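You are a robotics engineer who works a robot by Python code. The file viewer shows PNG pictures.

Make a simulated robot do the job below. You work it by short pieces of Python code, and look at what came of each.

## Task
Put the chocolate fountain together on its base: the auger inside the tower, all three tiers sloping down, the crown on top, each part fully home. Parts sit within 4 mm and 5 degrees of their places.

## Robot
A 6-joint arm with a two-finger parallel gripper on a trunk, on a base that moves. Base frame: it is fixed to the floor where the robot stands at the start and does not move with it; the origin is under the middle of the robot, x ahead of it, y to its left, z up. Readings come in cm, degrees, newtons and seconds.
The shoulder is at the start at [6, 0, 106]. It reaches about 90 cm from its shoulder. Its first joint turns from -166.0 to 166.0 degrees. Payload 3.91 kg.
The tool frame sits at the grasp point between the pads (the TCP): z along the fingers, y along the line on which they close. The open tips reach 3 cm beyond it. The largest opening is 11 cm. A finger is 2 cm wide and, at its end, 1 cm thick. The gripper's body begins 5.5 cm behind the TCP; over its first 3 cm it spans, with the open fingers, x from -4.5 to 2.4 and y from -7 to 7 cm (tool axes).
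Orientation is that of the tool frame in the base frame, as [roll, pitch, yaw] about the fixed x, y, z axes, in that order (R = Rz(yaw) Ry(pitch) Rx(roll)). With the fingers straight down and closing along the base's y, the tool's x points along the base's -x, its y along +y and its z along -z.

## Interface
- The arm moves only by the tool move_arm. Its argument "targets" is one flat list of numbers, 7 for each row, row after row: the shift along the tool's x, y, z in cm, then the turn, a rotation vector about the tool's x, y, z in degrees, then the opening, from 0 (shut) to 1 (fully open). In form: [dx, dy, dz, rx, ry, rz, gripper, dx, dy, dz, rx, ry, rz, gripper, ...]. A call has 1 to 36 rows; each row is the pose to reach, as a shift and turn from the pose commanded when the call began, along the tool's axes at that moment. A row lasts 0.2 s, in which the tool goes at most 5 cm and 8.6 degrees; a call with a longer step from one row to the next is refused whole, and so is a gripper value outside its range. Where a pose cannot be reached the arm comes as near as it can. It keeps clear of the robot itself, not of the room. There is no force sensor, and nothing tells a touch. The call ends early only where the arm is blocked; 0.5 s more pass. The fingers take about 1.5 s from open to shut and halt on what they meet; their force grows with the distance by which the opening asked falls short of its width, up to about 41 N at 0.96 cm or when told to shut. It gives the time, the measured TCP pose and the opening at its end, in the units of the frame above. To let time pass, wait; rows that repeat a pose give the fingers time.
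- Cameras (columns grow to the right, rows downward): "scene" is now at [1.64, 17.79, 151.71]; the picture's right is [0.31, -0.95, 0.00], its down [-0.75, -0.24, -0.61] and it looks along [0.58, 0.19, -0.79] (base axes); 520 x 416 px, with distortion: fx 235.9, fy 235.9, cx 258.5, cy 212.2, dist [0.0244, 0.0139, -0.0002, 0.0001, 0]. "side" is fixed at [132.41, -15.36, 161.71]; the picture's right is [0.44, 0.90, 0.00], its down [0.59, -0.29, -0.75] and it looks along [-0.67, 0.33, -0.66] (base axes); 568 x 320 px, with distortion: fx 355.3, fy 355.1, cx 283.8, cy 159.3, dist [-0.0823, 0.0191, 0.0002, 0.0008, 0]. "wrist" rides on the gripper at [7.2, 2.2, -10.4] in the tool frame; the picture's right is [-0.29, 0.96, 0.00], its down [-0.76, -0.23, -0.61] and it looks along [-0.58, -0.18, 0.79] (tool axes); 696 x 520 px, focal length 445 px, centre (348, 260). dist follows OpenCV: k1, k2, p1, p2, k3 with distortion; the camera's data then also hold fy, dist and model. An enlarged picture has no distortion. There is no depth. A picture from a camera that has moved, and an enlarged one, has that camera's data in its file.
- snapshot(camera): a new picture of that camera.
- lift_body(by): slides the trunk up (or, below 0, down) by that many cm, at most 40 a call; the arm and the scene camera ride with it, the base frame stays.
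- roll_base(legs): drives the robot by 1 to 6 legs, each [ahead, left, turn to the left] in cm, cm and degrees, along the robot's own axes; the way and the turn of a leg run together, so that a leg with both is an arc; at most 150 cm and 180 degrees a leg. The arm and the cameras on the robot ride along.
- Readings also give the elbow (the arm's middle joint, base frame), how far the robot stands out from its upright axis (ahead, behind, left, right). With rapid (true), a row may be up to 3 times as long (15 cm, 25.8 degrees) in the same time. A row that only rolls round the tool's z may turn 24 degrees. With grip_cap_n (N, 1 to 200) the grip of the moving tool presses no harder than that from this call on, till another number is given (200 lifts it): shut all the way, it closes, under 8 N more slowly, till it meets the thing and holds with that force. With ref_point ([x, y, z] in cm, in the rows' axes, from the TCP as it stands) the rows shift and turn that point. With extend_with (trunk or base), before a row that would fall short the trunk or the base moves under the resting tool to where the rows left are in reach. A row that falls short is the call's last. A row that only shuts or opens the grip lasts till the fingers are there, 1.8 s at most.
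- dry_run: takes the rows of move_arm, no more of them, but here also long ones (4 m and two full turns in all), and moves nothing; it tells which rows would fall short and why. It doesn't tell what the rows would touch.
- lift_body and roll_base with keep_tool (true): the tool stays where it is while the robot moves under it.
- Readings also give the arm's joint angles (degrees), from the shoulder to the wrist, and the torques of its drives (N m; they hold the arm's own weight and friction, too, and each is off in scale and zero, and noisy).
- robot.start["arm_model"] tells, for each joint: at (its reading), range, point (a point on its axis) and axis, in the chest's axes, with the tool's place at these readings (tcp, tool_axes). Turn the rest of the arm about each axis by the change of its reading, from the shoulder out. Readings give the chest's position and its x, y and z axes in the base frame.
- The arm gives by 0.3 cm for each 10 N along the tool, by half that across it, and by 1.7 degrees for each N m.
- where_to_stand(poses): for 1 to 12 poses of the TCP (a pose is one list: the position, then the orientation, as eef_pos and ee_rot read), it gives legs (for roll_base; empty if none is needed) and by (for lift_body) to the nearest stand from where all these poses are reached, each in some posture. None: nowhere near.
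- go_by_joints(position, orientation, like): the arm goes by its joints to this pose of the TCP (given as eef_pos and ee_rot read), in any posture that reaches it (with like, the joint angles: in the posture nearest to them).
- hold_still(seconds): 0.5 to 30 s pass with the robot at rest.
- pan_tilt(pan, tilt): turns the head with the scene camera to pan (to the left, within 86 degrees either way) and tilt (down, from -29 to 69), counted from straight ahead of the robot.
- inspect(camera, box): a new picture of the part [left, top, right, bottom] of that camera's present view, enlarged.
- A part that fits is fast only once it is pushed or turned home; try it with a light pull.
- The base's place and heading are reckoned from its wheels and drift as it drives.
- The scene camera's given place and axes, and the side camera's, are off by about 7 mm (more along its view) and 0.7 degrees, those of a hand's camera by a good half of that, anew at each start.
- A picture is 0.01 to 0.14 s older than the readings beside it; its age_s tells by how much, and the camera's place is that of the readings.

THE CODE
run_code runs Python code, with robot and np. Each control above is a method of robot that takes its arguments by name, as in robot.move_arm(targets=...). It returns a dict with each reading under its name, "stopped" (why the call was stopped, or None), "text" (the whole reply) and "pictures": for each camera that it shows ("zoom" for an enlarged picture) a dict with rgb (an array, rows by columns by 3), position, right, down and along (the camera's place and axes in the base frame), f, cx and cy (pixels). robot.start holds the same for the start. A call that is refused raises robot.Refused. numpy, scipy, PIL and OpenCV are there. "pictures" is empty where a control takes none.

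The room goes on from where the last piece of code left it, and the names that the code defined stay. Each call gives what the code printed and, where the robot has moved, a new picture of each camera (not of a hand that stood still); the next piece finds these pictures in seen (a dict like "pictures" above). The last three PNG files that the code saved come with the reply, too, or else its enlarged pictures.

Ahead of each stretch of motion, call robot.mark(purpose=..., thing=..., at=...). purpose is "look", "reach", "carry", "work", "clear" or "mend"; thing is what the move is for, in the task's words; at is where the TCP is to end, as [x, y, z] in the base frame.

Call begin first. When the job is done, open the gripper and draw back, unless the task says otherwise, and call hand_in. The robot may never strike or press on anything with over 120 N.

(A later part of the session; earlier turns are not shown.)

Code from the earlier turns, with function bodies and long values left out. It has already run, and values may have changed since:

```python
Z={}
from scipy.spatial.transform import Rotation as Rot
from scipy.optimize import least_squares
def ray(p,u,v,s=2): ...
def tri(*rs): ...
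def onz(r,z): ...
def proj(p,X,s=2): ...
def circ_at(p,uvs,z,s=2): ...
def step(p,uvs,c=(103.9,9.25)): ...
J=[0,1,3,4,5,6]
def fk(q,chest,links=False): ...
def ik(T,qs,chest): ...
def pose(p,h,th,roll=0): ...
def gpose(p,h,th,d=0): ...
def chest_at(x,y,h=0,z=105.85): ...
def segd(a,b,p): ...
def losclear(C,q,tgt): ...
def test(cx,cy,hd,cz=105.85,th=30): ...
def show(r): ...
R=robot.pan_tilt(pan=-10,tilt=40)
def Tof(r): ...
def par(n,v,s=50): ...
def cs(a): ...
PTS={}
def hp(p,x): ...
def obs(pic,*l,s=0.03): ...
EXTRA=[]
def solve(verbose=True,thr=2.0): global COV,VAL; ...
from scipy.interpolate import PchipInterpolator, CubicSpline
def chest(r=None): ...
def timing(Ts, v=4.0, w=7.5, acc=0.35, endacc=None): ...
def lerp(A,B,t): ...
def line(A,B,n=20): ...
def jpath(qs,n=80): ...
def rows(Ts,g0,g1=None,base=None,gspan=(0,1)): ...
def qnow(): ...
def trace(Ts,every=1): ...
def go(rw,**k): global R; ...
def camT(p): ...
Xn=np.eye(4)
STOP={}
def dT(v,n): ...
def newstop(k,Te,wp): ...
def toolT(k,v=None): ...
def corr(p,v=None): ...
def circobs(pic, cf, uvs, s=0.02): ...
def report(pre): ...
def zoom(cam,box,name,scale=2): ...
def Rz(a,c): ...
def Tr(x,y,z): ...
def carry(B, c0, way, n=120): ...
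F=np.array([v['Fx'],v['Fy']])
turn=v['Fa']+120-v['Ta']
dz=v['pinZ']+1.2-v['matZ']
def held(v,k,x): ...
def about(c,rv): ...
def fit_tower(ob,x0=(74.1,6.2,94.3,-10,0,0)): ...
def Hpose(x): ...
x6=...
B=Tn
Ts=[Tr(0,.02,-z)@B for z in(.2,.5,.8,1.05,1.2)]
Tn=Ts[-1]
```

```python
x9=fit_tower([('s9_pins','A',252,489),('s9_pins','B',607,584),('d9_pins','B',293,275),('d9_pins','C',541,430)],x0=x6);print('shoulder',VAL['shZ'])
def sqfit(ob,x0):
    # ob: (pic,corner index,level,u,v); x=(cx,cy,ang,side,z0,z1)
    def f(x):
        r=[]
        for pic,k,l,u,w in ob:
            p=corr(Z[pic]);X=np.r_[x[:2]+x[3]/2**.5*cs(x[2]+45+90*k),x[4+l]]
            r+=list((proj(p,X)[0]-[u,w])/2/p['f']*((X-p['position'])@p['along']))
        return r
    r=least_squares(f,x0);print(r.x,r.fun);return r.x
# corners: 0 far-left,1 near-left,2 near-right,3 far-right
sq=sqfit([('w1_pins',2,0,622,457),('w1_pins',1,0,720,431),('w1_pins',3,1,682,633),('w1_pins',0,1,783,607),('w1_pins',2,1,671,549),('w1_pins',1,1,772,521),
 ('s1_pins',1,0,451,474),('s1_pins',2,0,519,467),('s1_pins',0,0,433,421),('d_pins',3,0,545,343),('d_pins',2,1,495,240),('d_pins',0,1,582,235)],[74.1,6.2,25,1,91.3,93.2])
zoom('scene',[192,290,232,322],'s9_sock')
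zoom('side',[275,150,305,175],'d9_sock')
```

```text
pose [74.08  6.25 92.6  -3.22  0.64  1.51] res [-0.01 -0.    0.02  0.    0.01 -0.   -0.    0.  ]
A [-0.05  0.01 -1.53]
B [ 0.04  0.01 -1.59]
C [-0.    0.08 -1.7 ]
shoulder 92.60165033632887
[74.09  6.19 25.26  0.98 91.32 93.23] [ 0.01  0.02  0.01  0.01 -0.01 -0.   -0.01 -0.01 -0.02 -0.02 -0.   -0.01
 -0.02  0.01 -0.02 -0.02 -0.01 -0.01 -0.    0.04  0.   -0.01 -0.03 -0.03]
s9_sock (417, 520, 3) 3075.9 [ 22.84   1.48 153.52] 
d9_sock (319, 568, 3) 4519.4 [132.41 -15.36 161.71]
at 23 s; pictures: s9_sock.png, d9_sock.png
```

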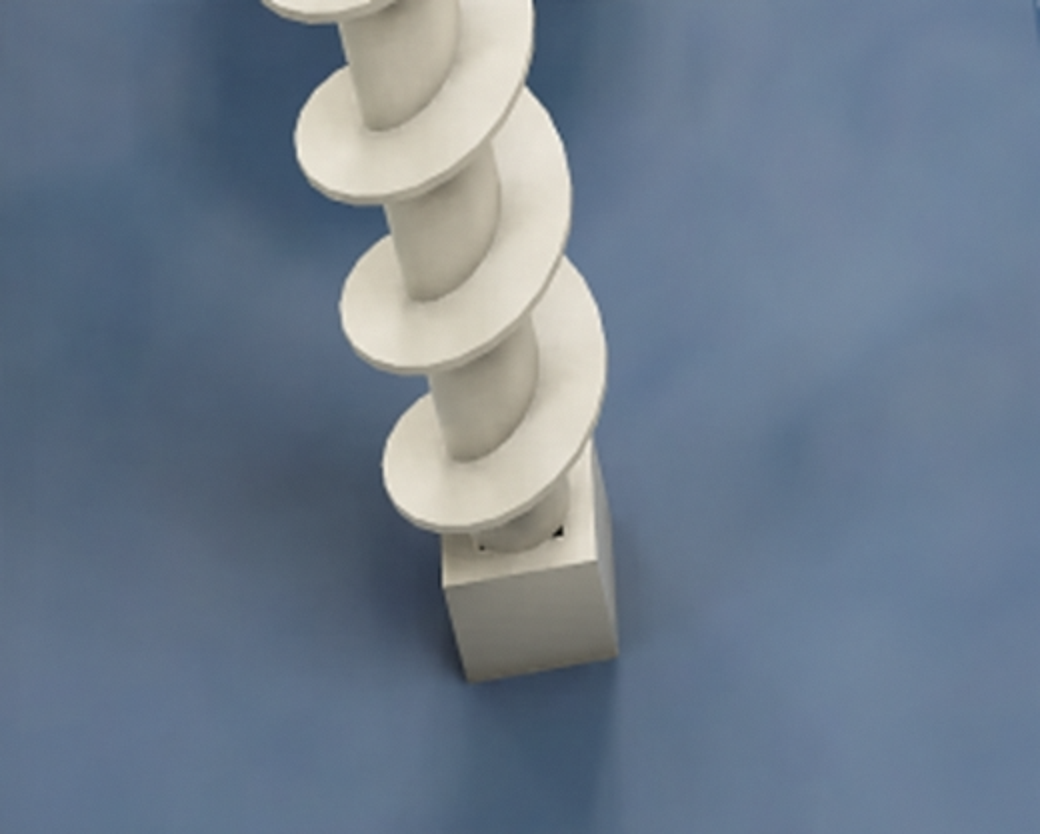

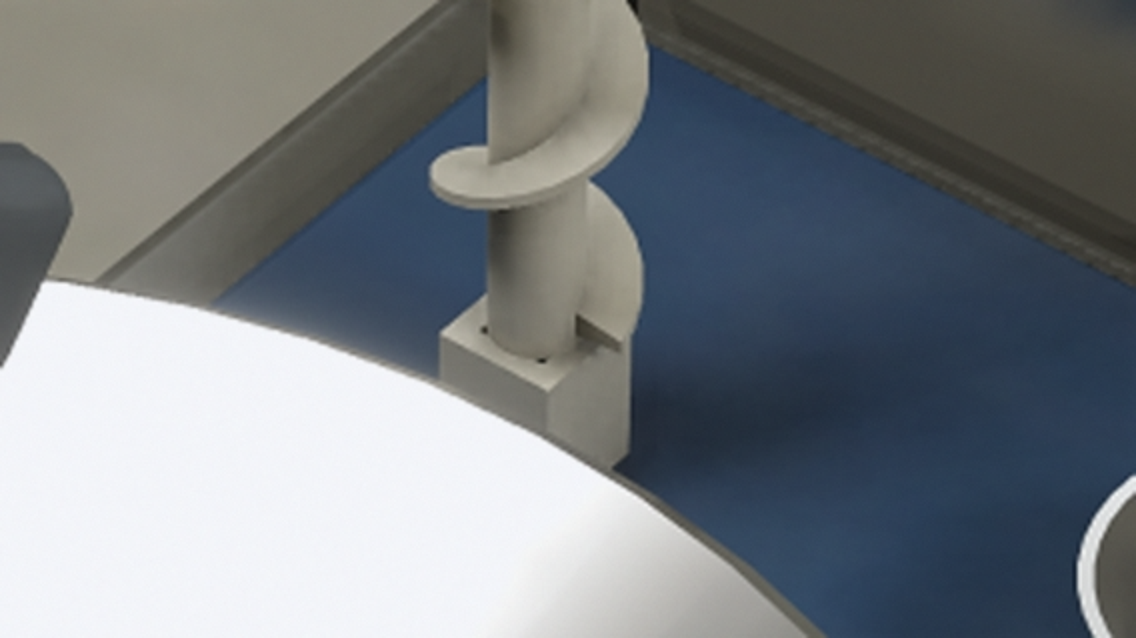

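```python
so=sqfit([('s9_sock',1,0,468,683),('s9_sock',2,0,618,657),('s9_sock',1,1,444,586),('s9_sock',2,1,597,560),('d9_sock',2,1,440,335),('d9_sock',3,1,549,392),('d9_sock',0,0,629,452),
 ('w4_auger',2,0,1020,977),('w4_auger',3,0,1068,938),('w4_auger',2,1,977,944),('w4_auger',3,1,1032,905)],[54.5,24.9,24,1.8,80.5,83])
v=VAL;print(v['Ax'],v['Ay'],v['matZ']+v['AH'])
C=chest()
for th in(15,20,25):
  for h in(72,80,88):
    out=[]
    for p,hh in[((v['Ax'],v['Ay'],108.5),h),((58,20,135),h),((*F,147.5),h+1),((*F,119.4),h+1)]:
        q,e=ik(gpose(p,hh,th,2),[10,20,0,70,80,60,90],C);out.append((q[J].round(0).tolist(),round(e,1)))
    print(th,h,out)
```

```text
[54.41 24.91 26.64  1.77 80.62 82.94] [ 0.   -0.01 -0.02 -0.03 -0.01  0.03 -0.02  0.   -0.01  0.03 -0.02  0.01
 -0.05 -0.01 -0.04  0.    0.09  0.02 -0.01 -0.02 -0.02 -0.04]
54.458488125146154 24.862138475425294 109.90736876125507
15 72 [([-15.0, 9.0, 132.0, 133.0, 44.0, 28.0], np.float64(0.0)), ([0.0, -14.0, 99.0, 66.0, 51.0, 110.0], np.float64(0.0)), ([32.0, 13.0, 53.0, 72.0, 88.0, 116.0], np.float64(0.0)), ([32.0, 16.0, 98.0, 80.0, 75.0, 68.0], np.float64(0.0))]
15 80 [([-9.0, 12.0, 129.0, 117.0, 51.0, 36.0], np.float64(0.0)), ([5.0, -10.0, 96.0, 71.0, 63.0, 103.0], np.float64(0.0)), ([33.0, 18.0, 47.0, 76.0, 95.0, 115.0], np.float64(0.0)), ([33.0, 21.0, 92.0, 77.0, 83.0, 68.0], np.float64(0.0))]
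15 88 [([-5.0, 15.0, 125.0, 105.0, 58.0, 40.0], np.float64(0.0)), ([8.0, -6.0, 92.0, 73.0, 72.0, 98.0], np.float64(0.0)), ([32.0, 23.0, 40.0, 79.0, 103.0, 115.0], np.float64(0.0)), ([32.0, 25.0, 86.0, 74.0, 91.0, 68.0], np.float64(0.0))]
20 72 [([-16.0, 6.0, 130.0, 125.0, 36.0, 37.0], np.float64(0.0)), ([-1.0, -13.0, 95.0, 58.0, 54.0, 117.0], np.float64(0.0)), ([31.0, 14.0, 48.0, 68.0, 91.0, 120.0], np.float64(0.0)), ([31.0, 15.0, 96.0, 74.0, 74.0, 73.0], np.float64(0.0))]
20 80 [([-10.0, 9.0, 127.0, 110.0, 45.0, 44.0], np.float64(0.0)), ([4.0, -9.0, 92.0, 64.0, 64.0, 109.0], np.float64(0.0)), ([32.0, 19.0, 42.0, 72.0, 98.0, 118.0], np.float64(0.0)), ([32.0, 19.0, 90.0, 72.0, 82.0, 72.0], np.float64(0.0))]
20 88 [([-6.0, 12.0, 123.0, 99.0, 53.0, 48.0], np.float64(0.0)), ([6.0, -5.0, 89.0, 67.0, 73.0, 103.0], np.float64(0.0)), ([32.0, 25.0, 34.0, 76.0, 105.0, 118.0], np.float64(0.0)), ([32.0, 24.0, 85.0, 69.0, 89.0, 71.0], np.float64(0.0))]
25 72 [([-17.0, 4.0, 127.0, 114.0, 30.0, 49.0], np.float64(0.0)), ([-2.0, -12.0, 91.0, 50.0, 57.0, 124.0], np.float64(0.0)), ([30.0, 16.0, 43.0, 63.0, 94.0, 123.0], np.float64(0.0)), ([30.0, 14.0, 94.0, 69.0, 72.0, 78.0], np.float64(0.0))]
25 80 [([-12.0, 7.0, 125.0, 101.0, 40.0, 54.0], np.float64(0.0)), ([2.0, -9.0, 88.0, 57.0, 66.0, 115.0], np.float64(0.0)), ([31.0, 21.0, 36.0, 67.0, 101.0, 122.0], np.float64(0.0)), ([31.0, 18.0, 88.0, 67.0, 80.0, 76.0], np.float64(0.0))]
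25 88 [([-8.0, 10.0, 121.0, 91.0, 49.0, 56.0], np.float64(0.0)), ([5.0, -5.0, 85.0, 61.0, 75.0, 108.0], np.float64(0.0)), ([31.0, 27.0, 28.0, 72.0, 108.0, 122.0], np.float64(0.0)), ([31.0, 22.0, 83.0, 65.0, 88.0, 74.0], np.float64(0.0))]
at 23 s; pictures: none, as the robot has not moved
```

```python
def box(x,y,z,st=.7):
    g=[np.linspace(a,b,max(2,int(np.ceil((b-a)/st))+1)) for a,b in(x,y,z)]
    P=np.array(np.meshgrid(*g,indexing='ij')).reshape(3,-1).T
    m=np.zeros(len(P),bool)
    for i,(a,b) in enumerate((x,y,z)): m|=np.isclose(P[:,i],a)|np.isclose(P[:,i],b)
    return P[m]
def cyl(r,z0,z1): return np.array([[r*np.cos(a),r*np.sin(a),z] for a in np.linspace(0,6.28,24) for z in np.arange(z0,z1+.1,1.0)])
BODY=np.vstack([box((-2.4,2.4),(-5.8,5.8),(-11,-5.5)),box((-4.5,-2.4),(-1.8,1.8),(-10,-5.5)),cyl(4,-16,-11),cyl(6,-26,-16),(Xn[:3,:3]@box((-1.4,1.4),(-1.4,1.4),(-2.8,0)).T).T+Xn[:3,3]])
def fingers(g):
    out=[]
    for s in(1,-1):
        for P in(box((-1,1),(g/2,g/2+1.05),(0,3),.5),box((-1,1),(g/2,g/2+1.6),(-5.5,0))): out.append(P*[1,s,1])
    return np.vstack(out)
def dcyl(P,c,r,z0,z1):
    dr=np.hypot(P[:,0]-c[0],P[:,1]-c[1])-r;dz=np.maximum(z0-P[:,2],P[:,2]-z1)
    return np.where((dr>0)&(dz>0),np.hypot(dr,dz),np.maximum(dr,dz)).min()
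v=VAL;mz=v['matZ'];TZ=v['shZ']
def tiercyls(c,top,rc,rr):
    return [(c,rc,top-2,top)]+[(c,rc+(rr-rc)*f,top-5.3,top-1.9-3.4*g) for f,g in((.2,0),(.4,.1),(.6,.25),(.8,.4),(1,.6))]
OB={'basin':[(F,13,80,95.5)],'tower':[(F,2.9,TZ,TZ+7.6),(F,2.55,TZ,TZ+13.6),(F,2.2,TZ,TZ+19.5),(F,1.82,TZ,TZ+24.45)],
 'auger':[((v['Ax'],v['Ay']),1.45,mz,mz+23.5),((v['Ax'],v['Ay']),.72,mz,mz+29.45)],
 't1':tiercyls((v['t1x'],v['t1y']),mz+5.27,2.94,9.5),'t2':tiercyls((v['t2x'],v['t2y']),mz+5.27,2.62,7.4),'t3':tiercyls((v['t3x'],v['t3y']),mz+5.27,2.28,5.4),
 'crown':[((v['crx'],v['cry']),2.9,mz,mz+3.7)],'table':[((80,20),100,0,mz)]}
CC=np.array([41.2,29.4])
def dcounter(P):
    a=-((P[:,:2]-CC)@cs(115.4));b=P[:,2]-90
    return np.where((a>0)&(b>0),np.hypot(a,b),np.maximum(a,b)).min()
def clear(Ts,gaps,heldpts=None,skip=()):
    res={}
    for i,(T,g) in enumerate(zip(Ts,np.broadcast_to(gaps,len(Ts)))):
        for nm,P in(('body',BODY),('fing',fingers(g)),('held',heldpts)):
            if P is None: continue
            W=P@T[:3,:3].T+T[:3,3]
            for o,cl in list(OB.items())+[('counter',None)]:
                if o in skip: continue
                d=dcounter(W) if cl is None else min(dcyl(W,*c) for c in cl)
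                if d<res.get((nm,o),(4,))[0]: res[(nm,o)]=(round(float(d),1),i)
    print(res)
def spline(Tl,n=120):
    W=[]
    for T in Tl:
        z=T[:3,2];h=np.degrees(np.arctan2(z[1],z[0]));th=-np.degrees(np.arcsin(z[2]))
        ro=np.degrees(Rot.from_matrix(pose([0,0,0],h,th)[:3,:3].T@T[:3,:3]).as_rotvec()[2]);W.append([*T[:3,3],h,th,ro])
    W=np.array(W);t=np.r_[0,np.cumsum(np.linalg.norm(np.diff(W[:,:3],axis=0),axis=1))];c=PchipInterpolator(t/t[-1],W)
    return [pose(w[:3],*w[3:]) for w in c(np.linspace(0,1,n))]
B=Tn
Ag=(v['Ax'],v['Ay'],mz+v['AH']-1.5)
Pre=gpose(Ag,76,20,8.5)
Ts=timing(spline([B,B@Tr(0,0,-4),pose([73.2,-1.8,112.8],99,29),pose([64,0,113],90,25),pose([53.5,11,111.8],78,20.5),Pre]),v=3.8,w=7)
trace(Ts);gp=np.interp(np.arange(len(Ts))+1,[len(Ts)*.5,len(Ts)],[6.8,4.4]);clear(Ts,gp)
rw=[0,0,0,0,0,0,.62]+rows(Ts,.62,.4,base=B,gspan=(.5,1));print(robot.dry_run(targets=rw)['text'])
```

```text
0 [ 74.4   4.7 109.9] [28. 34. 82. 57. 89. 60.] 0.0 wr [ 78. -13. 120.] cam [ 78.  -0. 121.] fa 18.8
1 [ 74.8   2.8 111.1] [31. 34. 80. 56. 92. 61.] 0.0 wr [ 78. -15. 121.] cam [ 78.  -2. 122.] fa 20.6
2 [ 74.2  -0.5 112.3] [35. 33. 80. 55. 95. 60.] 0.0 wr [ 77. -18. 122.] cam [ 77.  -6. 124.] fa 23.7
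3 [ 71.2  -1.6 112.9] [38. 28. 88. 56. 94. 58.] 0.0 wr [ 73. -20. 123.] cam [ 74.  -7. 124.] fa 25.6
4 [ 67.5  -1.  113. ] [39. 22. 97. 58. 91. 57.] 0.0 wr [ 69. -19. 122.] cam [ 70.  -7. 124.] fa 26.1
5 [ 63.9   0.  113. ] [ 40.  15. 106.  61.  89.  55.] 0.0 wr [ 64. -19. 122.] cam [ 66.  -6. 124.] fa 26.8
6 [ 60.6   1.8 112.9] [ 39.   9. 115.  65.  85.  55.] 0.0 wr [ 59. -17. 121.] cam [ 62.  -5. 124.] fa 27.4
7 [ 57.8   4.3 112.6] [ 36.   4. 122.  69.  80.  55.] 0.0 wr [ 56. -15. 120.] cam [ 59.  -3. 123.] fa 27.8
8 [ 55.4   7.2 112.2] [ 30.  -1. 128.  75.  74.  56.] 0.0 wr [ 52. -12. 120.] cam [ 56.  -0. 123.] fa 28.2
9 [ 53.6  10.5 111.8] [ 20.  -5. 133.  83.  65.  57.] 0.0 wr [ 50.  -8. 119.] cam [ 54.   3. 122.] fa 28.3
10 [ 52.8  14.  111.6] [  9.  -5. 134.  91.  55.  56.] 0.0 wr [ 48.  -5. 119.] cam [ 53.   6. 122.] fa 27.9
11 [ 52.6  16.2 111.4] [  1.  -4. 134.  97.  49.  55.] 0.0 wr [ 48.  -3. 118.] cam [ 53.   9. 122.] fa 27.5
12 [ 52.5  17.1 111.3] [ -1.  -4. 134. 100.  47.  54.] 0.0 wr [ 48.  -2. 118.] cam [ 53.   9. 122.] fa 27.3
{('body', 'tower'): (3.3, 0), ('fing', 'tower'): (1.1, 0)}
every row is in reach
at 23 s; pictures: scene, wrist, side
```

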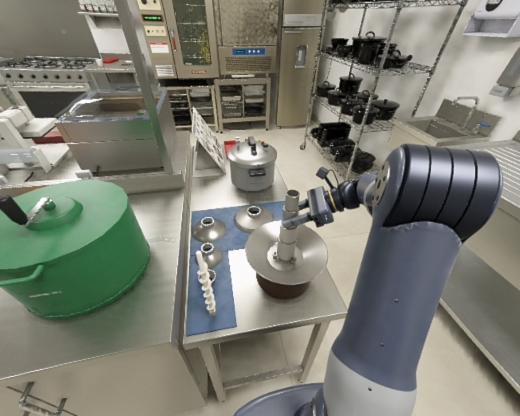

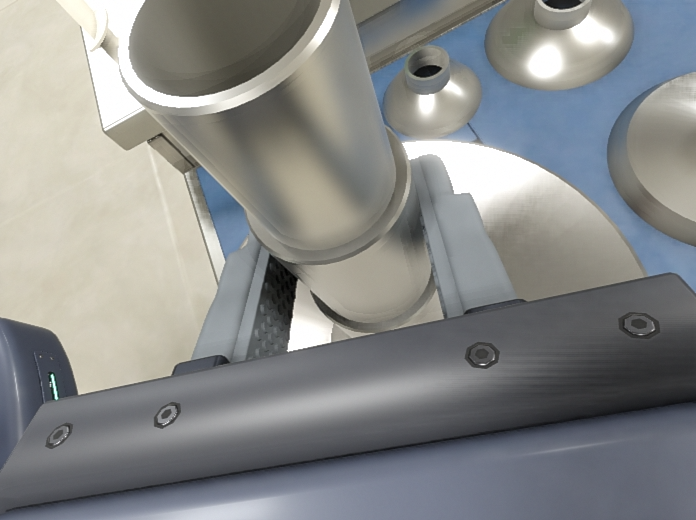

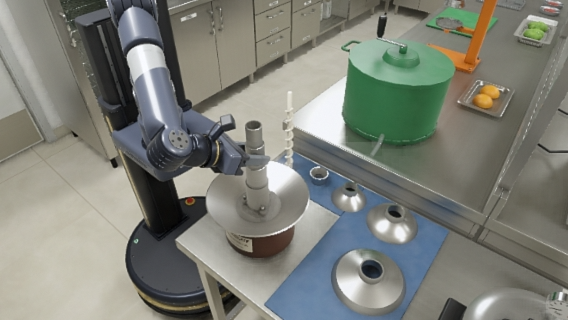

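```python
Out=B@Tr(0,0,-7)
T1=timing(line(B,Out),v=3.5,acc=.4,endacc=.5)
T2=timing(spline([Out,pose([71,-1.4,113],97,28),pose([63,1,113],89,25),pose([53.5,11,111.8],78,20.5),Pre]),v=4,w=7,acc=.5)
clear(T1+T2,6.8)
robot.mark(purpose='clear',thing='tower',at=Out[:3,3].round(1).tolist())
go([0,0,0,0,0,0,.62]+rows(T1,.62,base=B))
if R['stopped'] is None:
    robot.mark(purpose='reach',thing='auger',at=Pre[:3,3].round(1).tolist())
    go(rows(T2,.62,.4,base=Tof(R),gspan=(.3,1)))
```

```text
{('body', 'tower'): (3.4, 0), ('fing', 'tower'): (1.1, 0)}
{'stopped': None, 'time_s': 25.0, 'eef_pos': [75.46, -0.34, 112.84], 'ee_rot': [-179.8, -60.1, 101.3], 'finger_gap': 6.85, 'joint angles': [34.3, 34.2, 0.0, 76.5, 54.5, 96.7, 61.5], 'joint torques': [-0.03, -23.52, -0.07, -8.39, 0.61, 0.45, -0.06], 'robot x, y, heading': [25.88, -12.51, 24.6], 'chest position': [25.76, -12.22, 105.99]}
{'stopped': None, 'time_s': 28.0, 'eef_pos': [52.58, 17.06, 111.28], 'ee_rot': [179.8, -70.1, 76.5], 'finger_gap': 4.37, 'joint angles': [-1.1, -3.5, 0.0, 133.4, 99.8, 47.3, 53.3], 'joint torques': [0.08, -4.62, -0.04, -8.14, 0.42, 0.67, -0.06], 'robot x, y, heading': [25.88, -12.51, 24.6], 'chest position': [25.78, -12.19, 105.92]}
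at 28 s; pictures: scene, wrist, side
```

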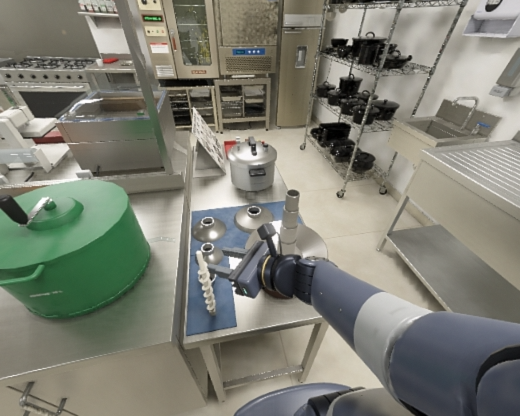

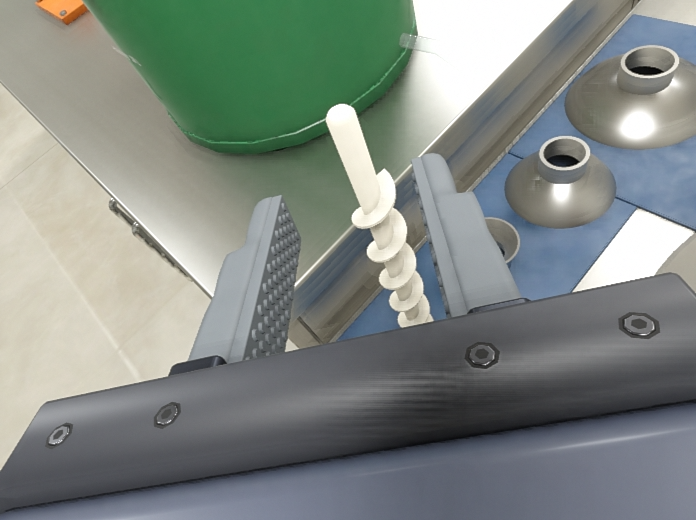

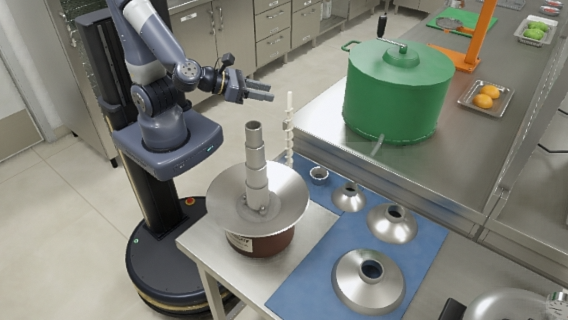

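```python
zoom('wrist',[290,90,450,230],'w10_auger')
zoom('scene',[268,182,316,222],'s10_top')
zoom('side',[225,108,285,150],'d10_top')
newstop(10,Tof(R),Z['w10_auger'])
```

```text
w10_auger (520, 696, 3) 1654.5 [ 52.92   9.35 121.58] 
s10_top (417, 520, 3) 2463.4 [ 22.71   1.5  153.51] 
d10_top (319, 568, 3) 2685.7 [132.41 -15.36 161.71]
at 28 s; pictures: w10_auger.png, s10_top.png, d10_top.png
```

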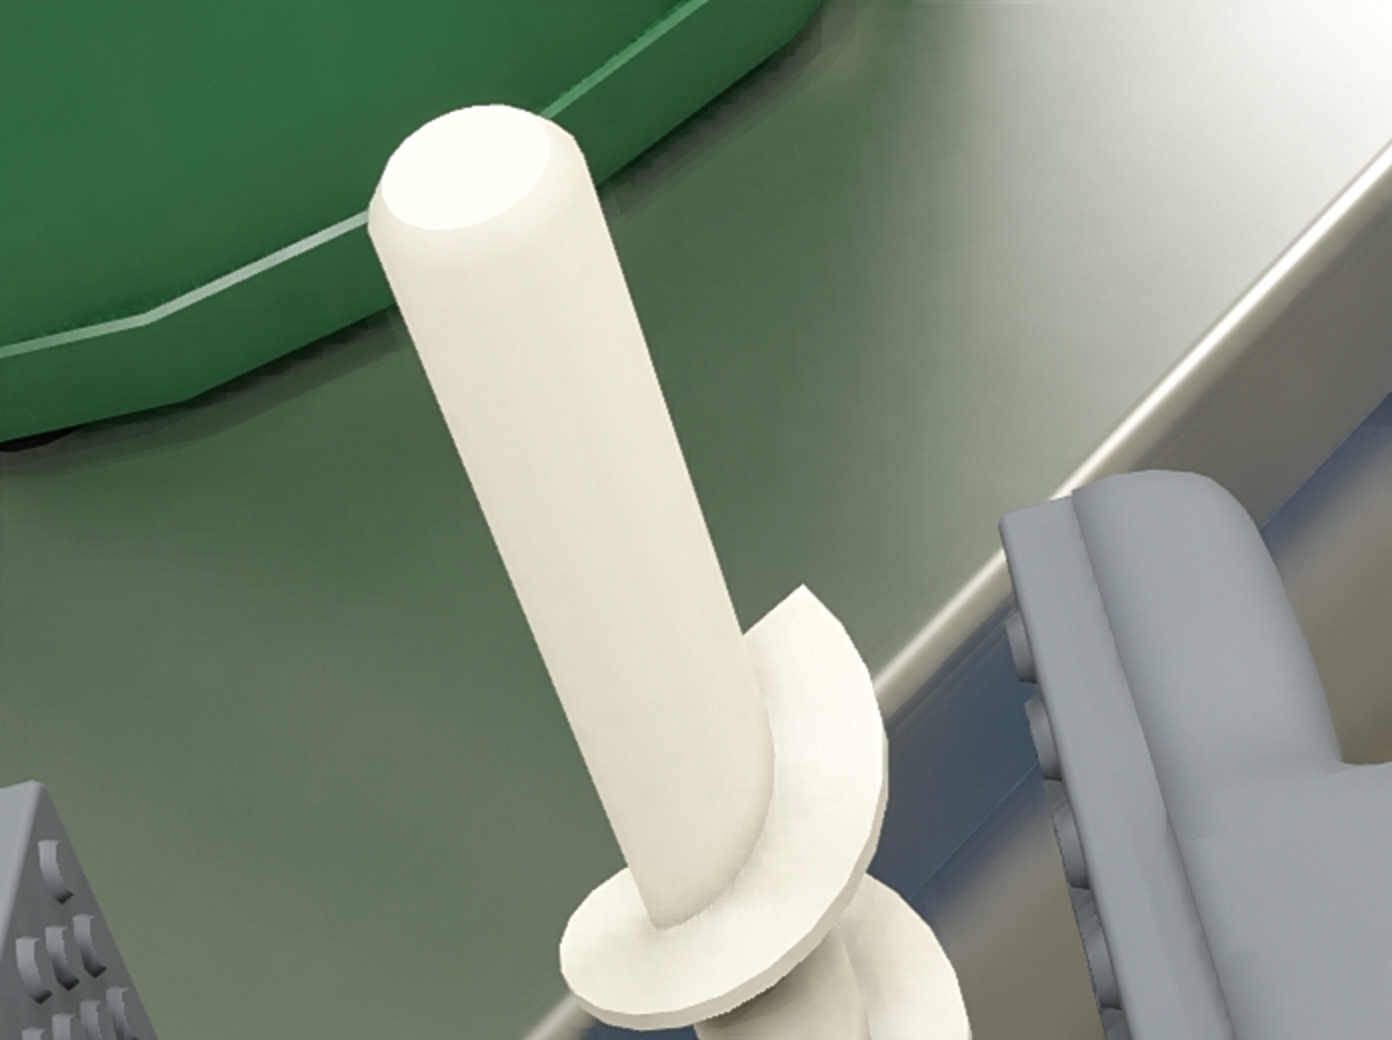

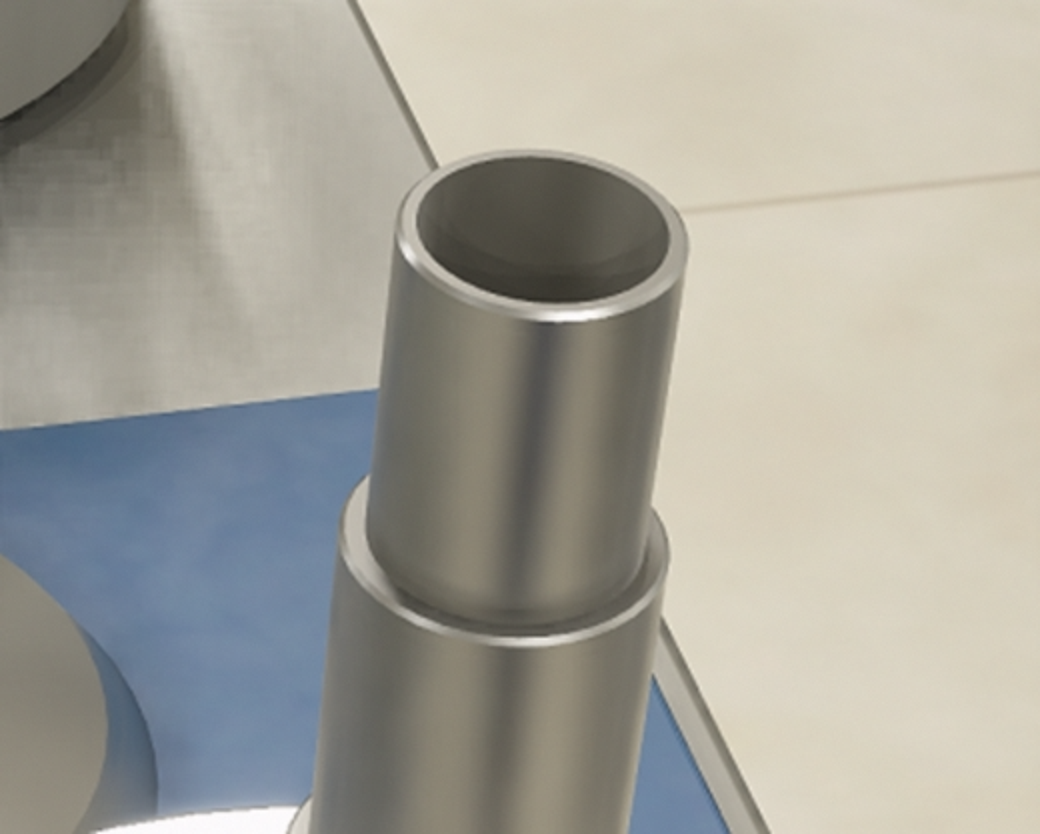

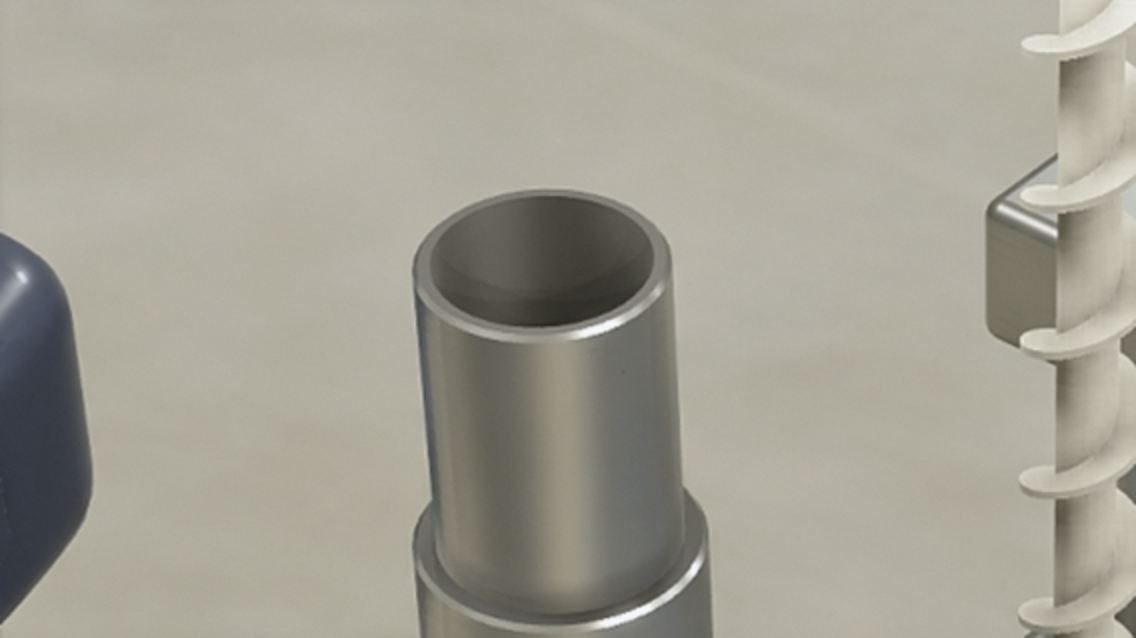

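```python
zoom('wrist',[490,20,696,230],'w10_tiers')
zoom('scene',[192,235,282,305],'s10_hand')
zoom('side',[235,178,295,225],'d10_pins')
```

```text
w10_tiers (520, 696, 3) 1103.0 [ 52.92   9.35 121.58] 
s10_hand (417, 520, 3) 1365.0 [ 22.71   1.5  153.51] 
d10_pins (319, 568, 3) 2396.1 [132.41 -15.36 161.71]
at 28 s; pictures: w10_tiers.png, s10_hand.png, d10_pins.png
```

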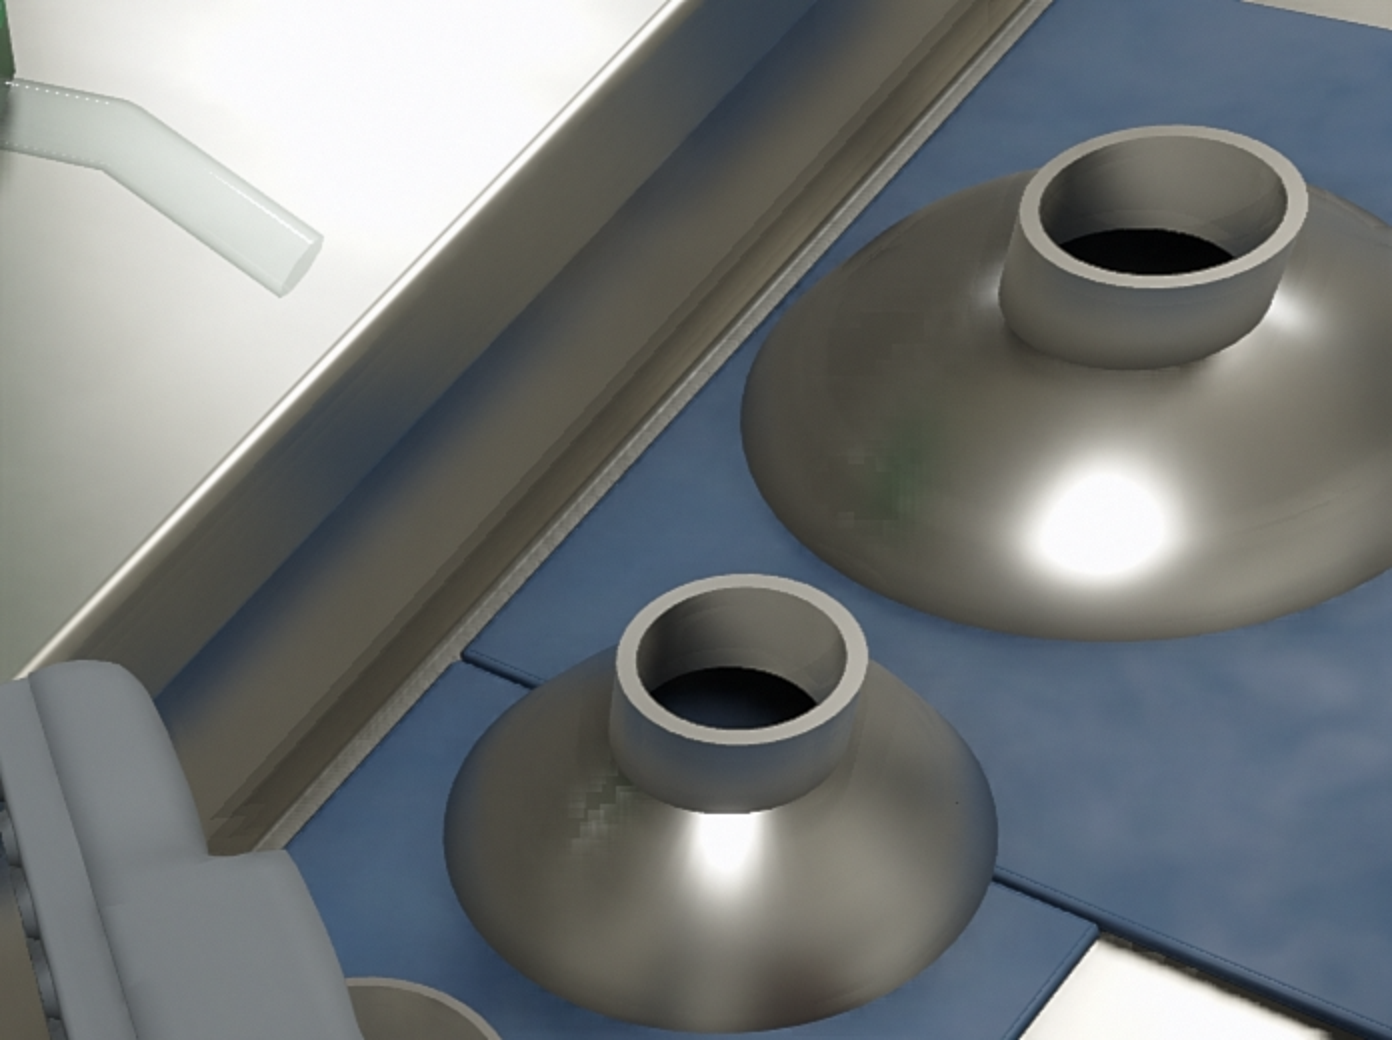

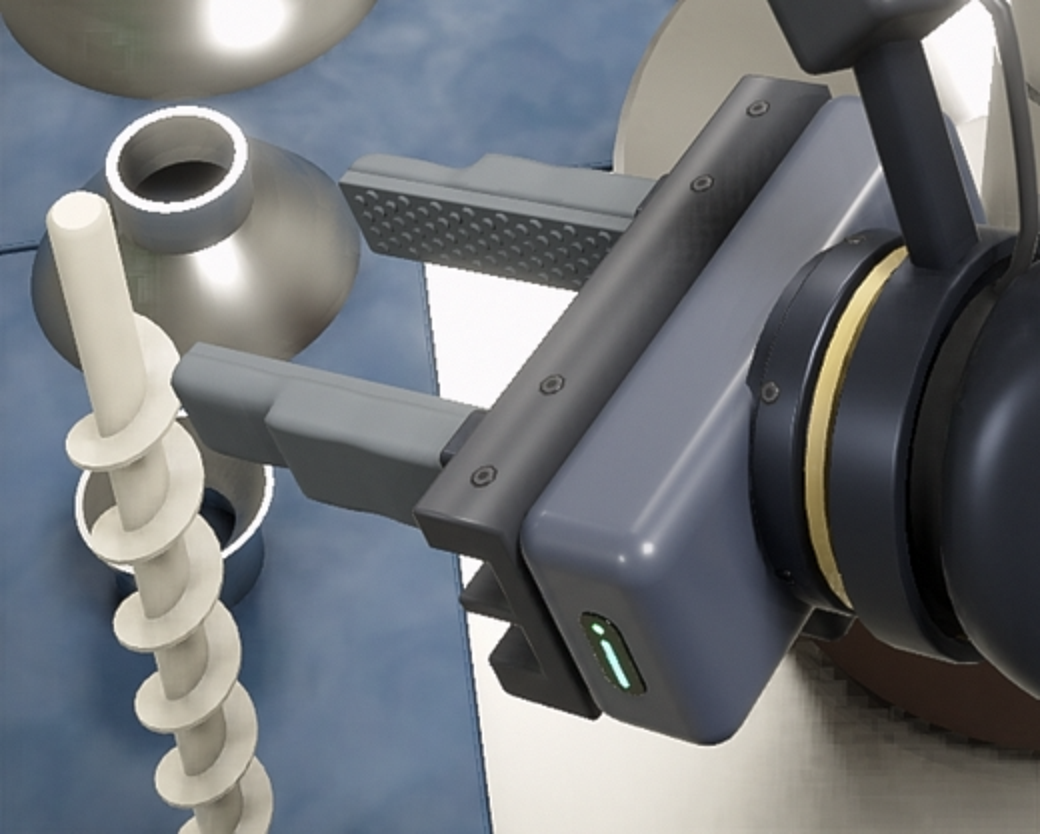

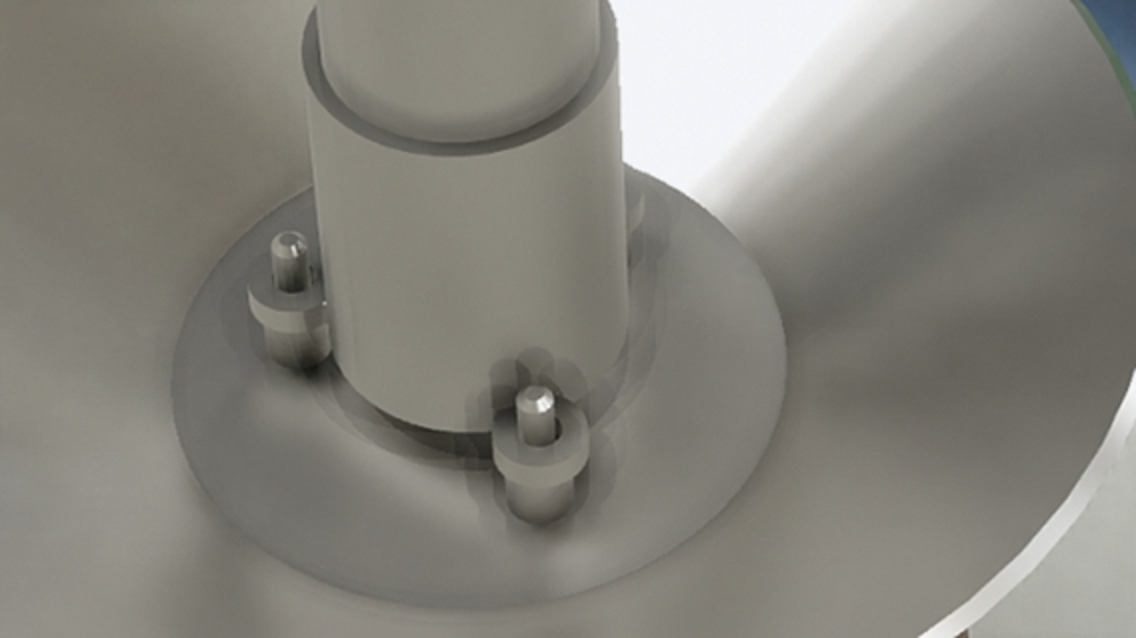

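```python
def corr(p,v=None):
    v=v or VAL;c=p['cam'];q=dict(p)
    if p['stop'] in STOP and f"S{p['stop']}t0" in v: q['T']=toolT(p['stop'],v)
    if c=='wrist':M=q['T']@Xn
    else:
        if 'M' not in p:p['M']=camT(p)
        M=p['M']
    M=M@dT(v,c)
    q.update(position=M[:3,3],right=M[:3,0],down=M[:3,1],along=M[:3,2]);return q
solve(False)
par('Kx',74.1,1);par('Ky',6.2,1);par('ri',1.6,1);par('c3i',1.93,1);par('c3o',2.3,1)
EXTRA.append(lambda v:np.array([v['Kx']-v['Fx'],v['Ky']-v['Fy']-.04])/.04)
Kc=lambda v:(v['Kx'],v['Ky'],v['shZ']+v['TH'],v['ri'])
circobs('s10_top',Kc,[(417,218),(450,175),(528,155),(625,180),(670,241),(640,285),(560,303),(465,280)])
circobs('d10_top',Kc,[(430,268),(465,215),(548,195),(625,214),(654,254),(615,308),(535,327),(460,308)])
obs('w10_auger',('Atop',466,167),s=.015)
obs('s10_hand',('sppo',757,107),('sppi',702,183),('spni',552,384),('spno',483,476),('Atop',78,212),('t3',177,160))
circobs('w10_tiers',lambda v:(v['t3x'],v['t3y'],v['matZ']+v['colH'],v['c3i']),[(636,659),(668,609),(745,586),(815,607),(847,658),(815,708),(738,730),(667,710)],s=.03)
circobs('w10_tiers',lambda v:(v['t3x'],v['t3y'],v['matZ']+v['colH'],v['c3o']),[(616,660),(745,574),(868,658),(738,745)],s=.03)
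circobs('w10_tiers',lambda v:(v['t2x'],v['t2y'],v['matZ']+v['colH'],v['c2i']),[(1040,210),(1175,135),(1287,202),(1152,275)],s=.03)
circobs('w10_tiers',lambda v:(v['t2x'],v['t2y'],v['matZ']+v['colH'],v['c2o']),[(1020,212),(1175,124),(1308,202),(1152,288)],s=.03)
solve(False);report(('F','K','pin','shZ','A','t1','t2','t3','c','mat','S10','eye','TH','ri','wrist','h','r'))
```

```text
chi2 121.09021984264257 n 281
  big ('s4_pins', 'pinA') [ 0.   -0.05]
  big ('s4_pins', 'pinB') [ 0.05 -0.07]
chi2 138.30342334392734 n 333
  big ('s4_pins', 'pinA') [ 0.01 -0.05]
  big ('s4_pins', 'pinB') [ 0.05 -0.07]
wristt0=-0.18(0.02), wristr0=-0.15(0.06), wristt1=-0.13(0.05), wristr1=0.05(0.05), wristt2=-0.26(0.10), wristr2=-0.10(0.05), Fx=74.10(0.04), Fy=6.23(0.06), Fa=-3.99(0.11), pinR=3.60(0.01), pinZ=94.13(0.12), shZ=92.53(0.12), matZ=80.39(0.13), eyeH=0.69(0.03), TH=24.52(0.05), colH=5.29(0.03), t1x=100.52(0.07), t1y=24.68(0.09), t2x=88.44(0.07), t2y=41.63(0.11), t3x=74.84(0.05), t3y=35.51(0.10), crx=64.13(0.06), cry=30.92(0.10), crH=3.69(0.05), Ax=54.39(0.05), Ay=24.92(0.09), AH=29.45(0.07), r1=2.89(0.01), h1=7.63(0.04), r2=2.50(1.00), h2=13.73(0.08), r3=2.22(0.03), h3=19.53(0.06), r4=1.79(0.03), c1o=2.95(0.01), c1i=2.59(0.01), c2o=2.61(0.01), c2i=2.24(0.01), S10t0=0.03(0.04), S10r0=0.02(0.06), S10t1=0.02(0.05), S10r1=-0.03(0.07), S10t2=0.02(0.04), S10r2=-0.03(0.07), Kx=74.12(0.04), Ky=6.23(0.06), ri=1.59(0.01), c3i=1.89(0.01), c3o=2.26(0.02)
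at 28 s; pictures: none, as the robot has not moved
```

```python
v=VAL;mz=v['matZ'];F=np.array([v['Fx'],v['Fy']])
G=gpose((v['Ax'],v['Ay'],mz+v['AH']-1.4),76,20,1.8)
B=toolT(10)
Ts=timing(line(B,G),v=2.5,acc=.4,endacc=.3)
rw=rows(Ts,.4,.27,base=B)
rw+=rw[-7:]; rw+=rw[-7:-1]+[0.0]
robot.mark(purpose='reach',thing='auger',at=G[:3,3].round(1).tolist())
go(rw,grip_cap_n=22);print(G[:3,3])
zoom('wrist',[270,100,500,330],'w11_auger')
zoom('scene',[192,290,232,322],'s11_sock')
zoom('side',[235,65,325,175],'d11_hand')
newstop(11,Tof(R),Z['w11_auger'])
```

```text
{'stopped': None, 'time_s': 31.4, 'eef_pos': [54.11, 23.3, 109.0], 'ee_rot': [-180.0, -70.1, 75.8], 'finger_gap': 1.2, 'joint angles': [-13.7, 8.1, 0.0, 128.4, 118.4, 40.4, 40.1], 'joint torques': [0.27, -10.03, -0.08, -7.49, 0.35, 0.86, -0.03], 'robot x, y, heading': [25.88, -12.51, 24.6], 'chest position': [25.79, -12.17, 105.92]}
[ 53.98  23.27 109.05]
w11_auger (520, 696, 3) 1007.1 [ 54.34  15.7  119.29] 
s11_sock (417, 520, 3) 3075.9 [ 22.73   1.53 153.51] 
d11_hand (319, 568, 3) 1023.1 [132.41 -15.36 161.71]
at 31 s; pictures: scene, wrist, side, w11_auger.png, s11_sock.png, d11_hand.png
```

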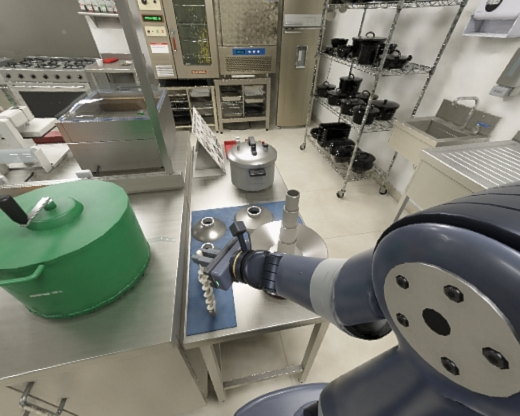

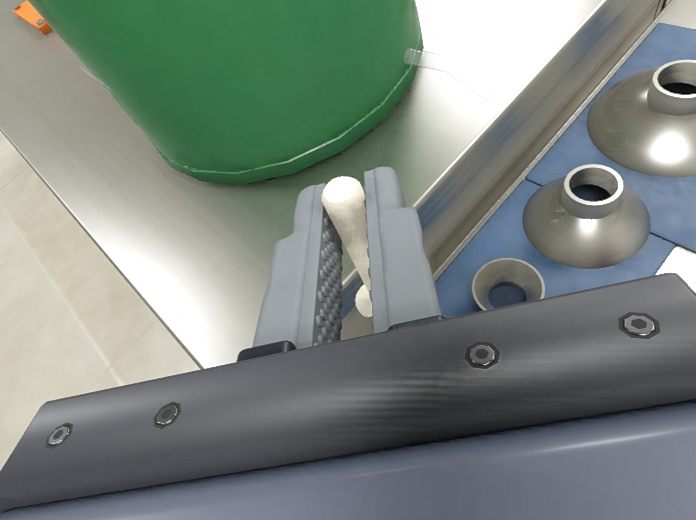

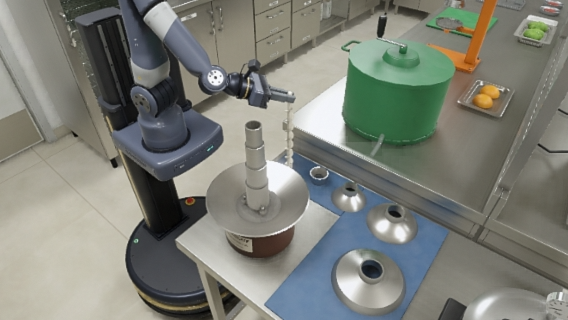

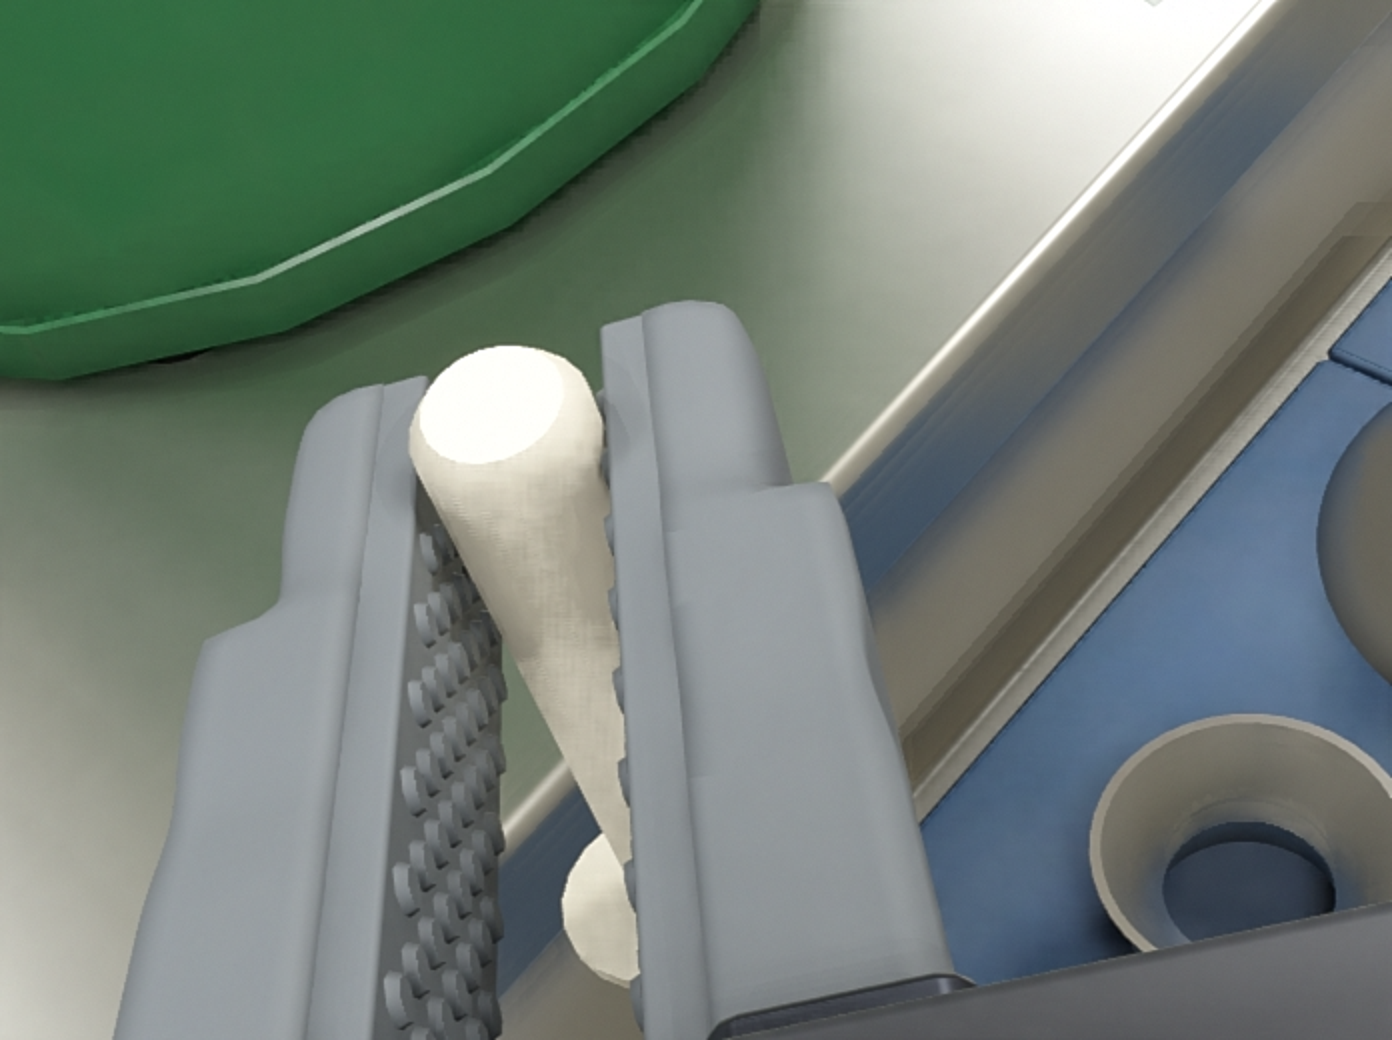

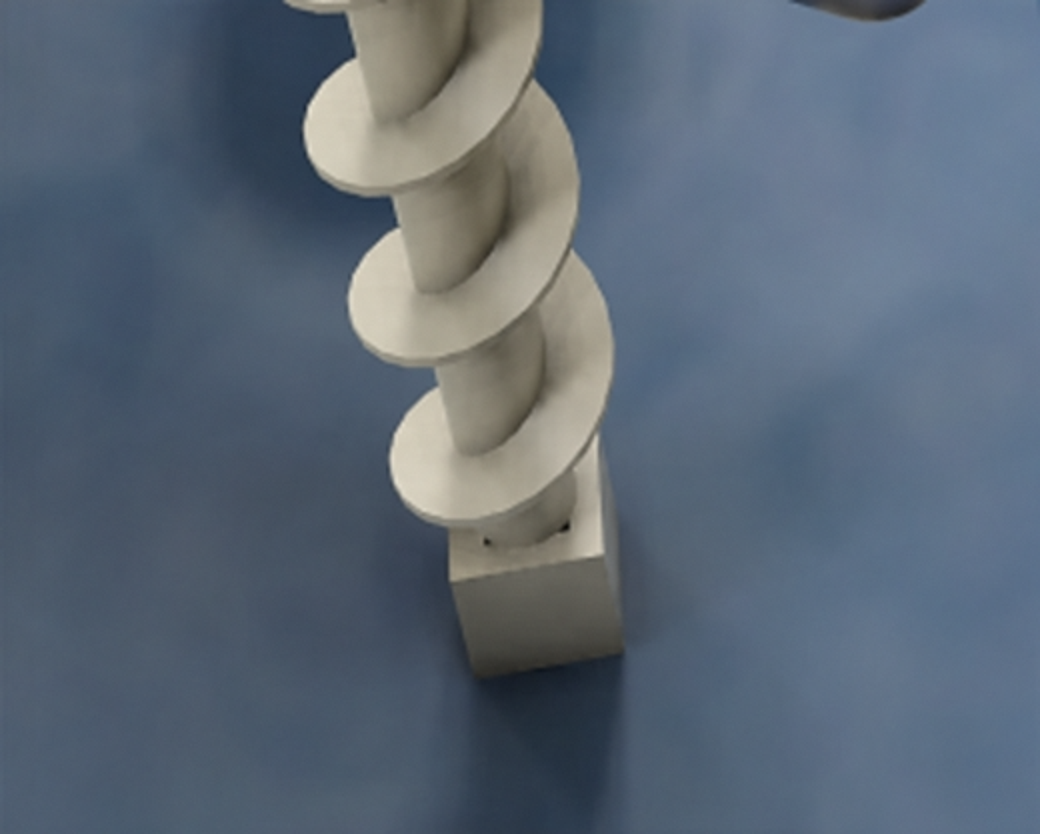

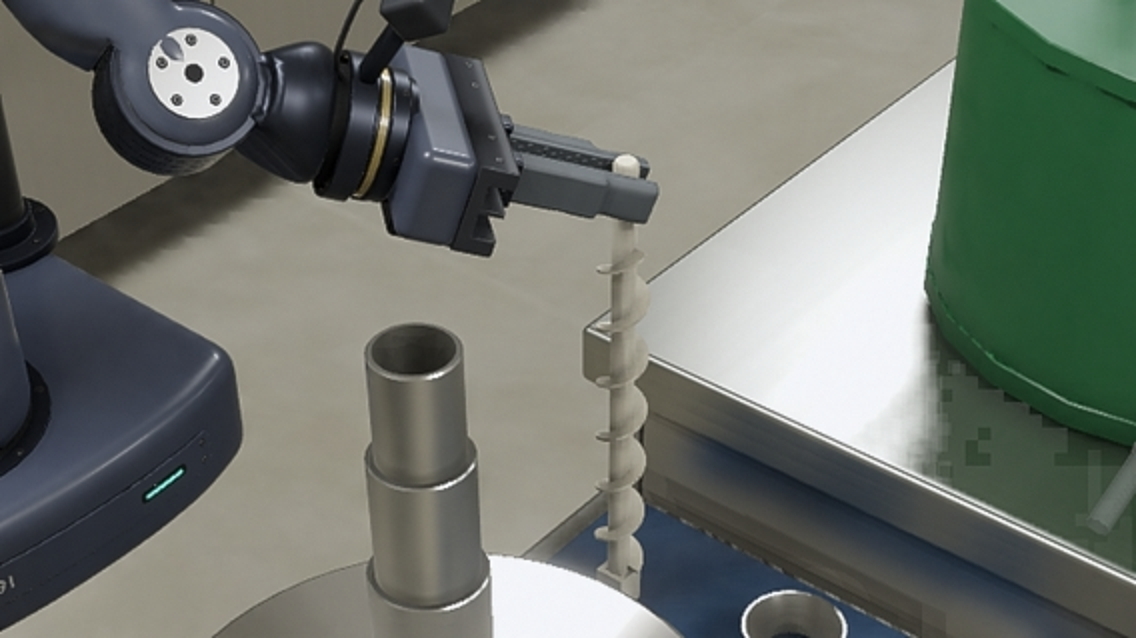

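```python
B=toolT(11);c0=(v['Ax'],v['Ay']);K=np.array([v['Kx'],v['Ky']]);KZ=v['shZ']+v['TH']
dz=KZ+1.2-mz;turn=25.3-26.3
Ts=timing(carry(B,c0,[(c0[0],c0[1],5,0),(57,22.5,22,0),(64,16,36,turn/2),(71,9.2,dz+2,turn),(K[0],K[1],dz+1,turn),(K[0],K[1],dz,turn)]),v=4,w=6,acc=.25,endacc=.2)
trace(Ts)
def heldcyl(B,c,r,z0,z1):
    P=cyl(r,z0,z1)+[c[0],c[1],0];return (P-B[:3,3])@B[:3,:3]
clear(Ts,1.2,heldcyl(B,c0,1.45,mz,mz+24),skip=('auger',))
rw=rows(Ts,0,base=B);print(robot.dry_run(targets=rw)['text'])
```

```text
Traceback (most recent call last):
  File "code48", line 2, in <module>
    B=toolT(11);c0=(v['Ax'],v['Ay']);K=np.array([v['Kx'],v['Ky']]);KZ=v['shZ']+v['TH']
  File "code23", line 11, in toolT
    def toolT(k,v=None): return STOP[k]@dT(v or VAL,f'S{k}')
                                        ~~^^^^^^^^^^^^^^^^^^
  File "code23", line 5, in dT
    T=np.eye(4);T[:3,3]=[v[f'{n}t{i}'] for i in range(3)];T[:3,:3]=Rot.from_rotvec(np.radians([v[f'{n}r{i}'] for i in range(3)])).as_matrix();return T
                         ~^^^^^^^^^^^^
KeyError: 'S11t0'
at 31 s; pictures: none, as the robot has not moved
```

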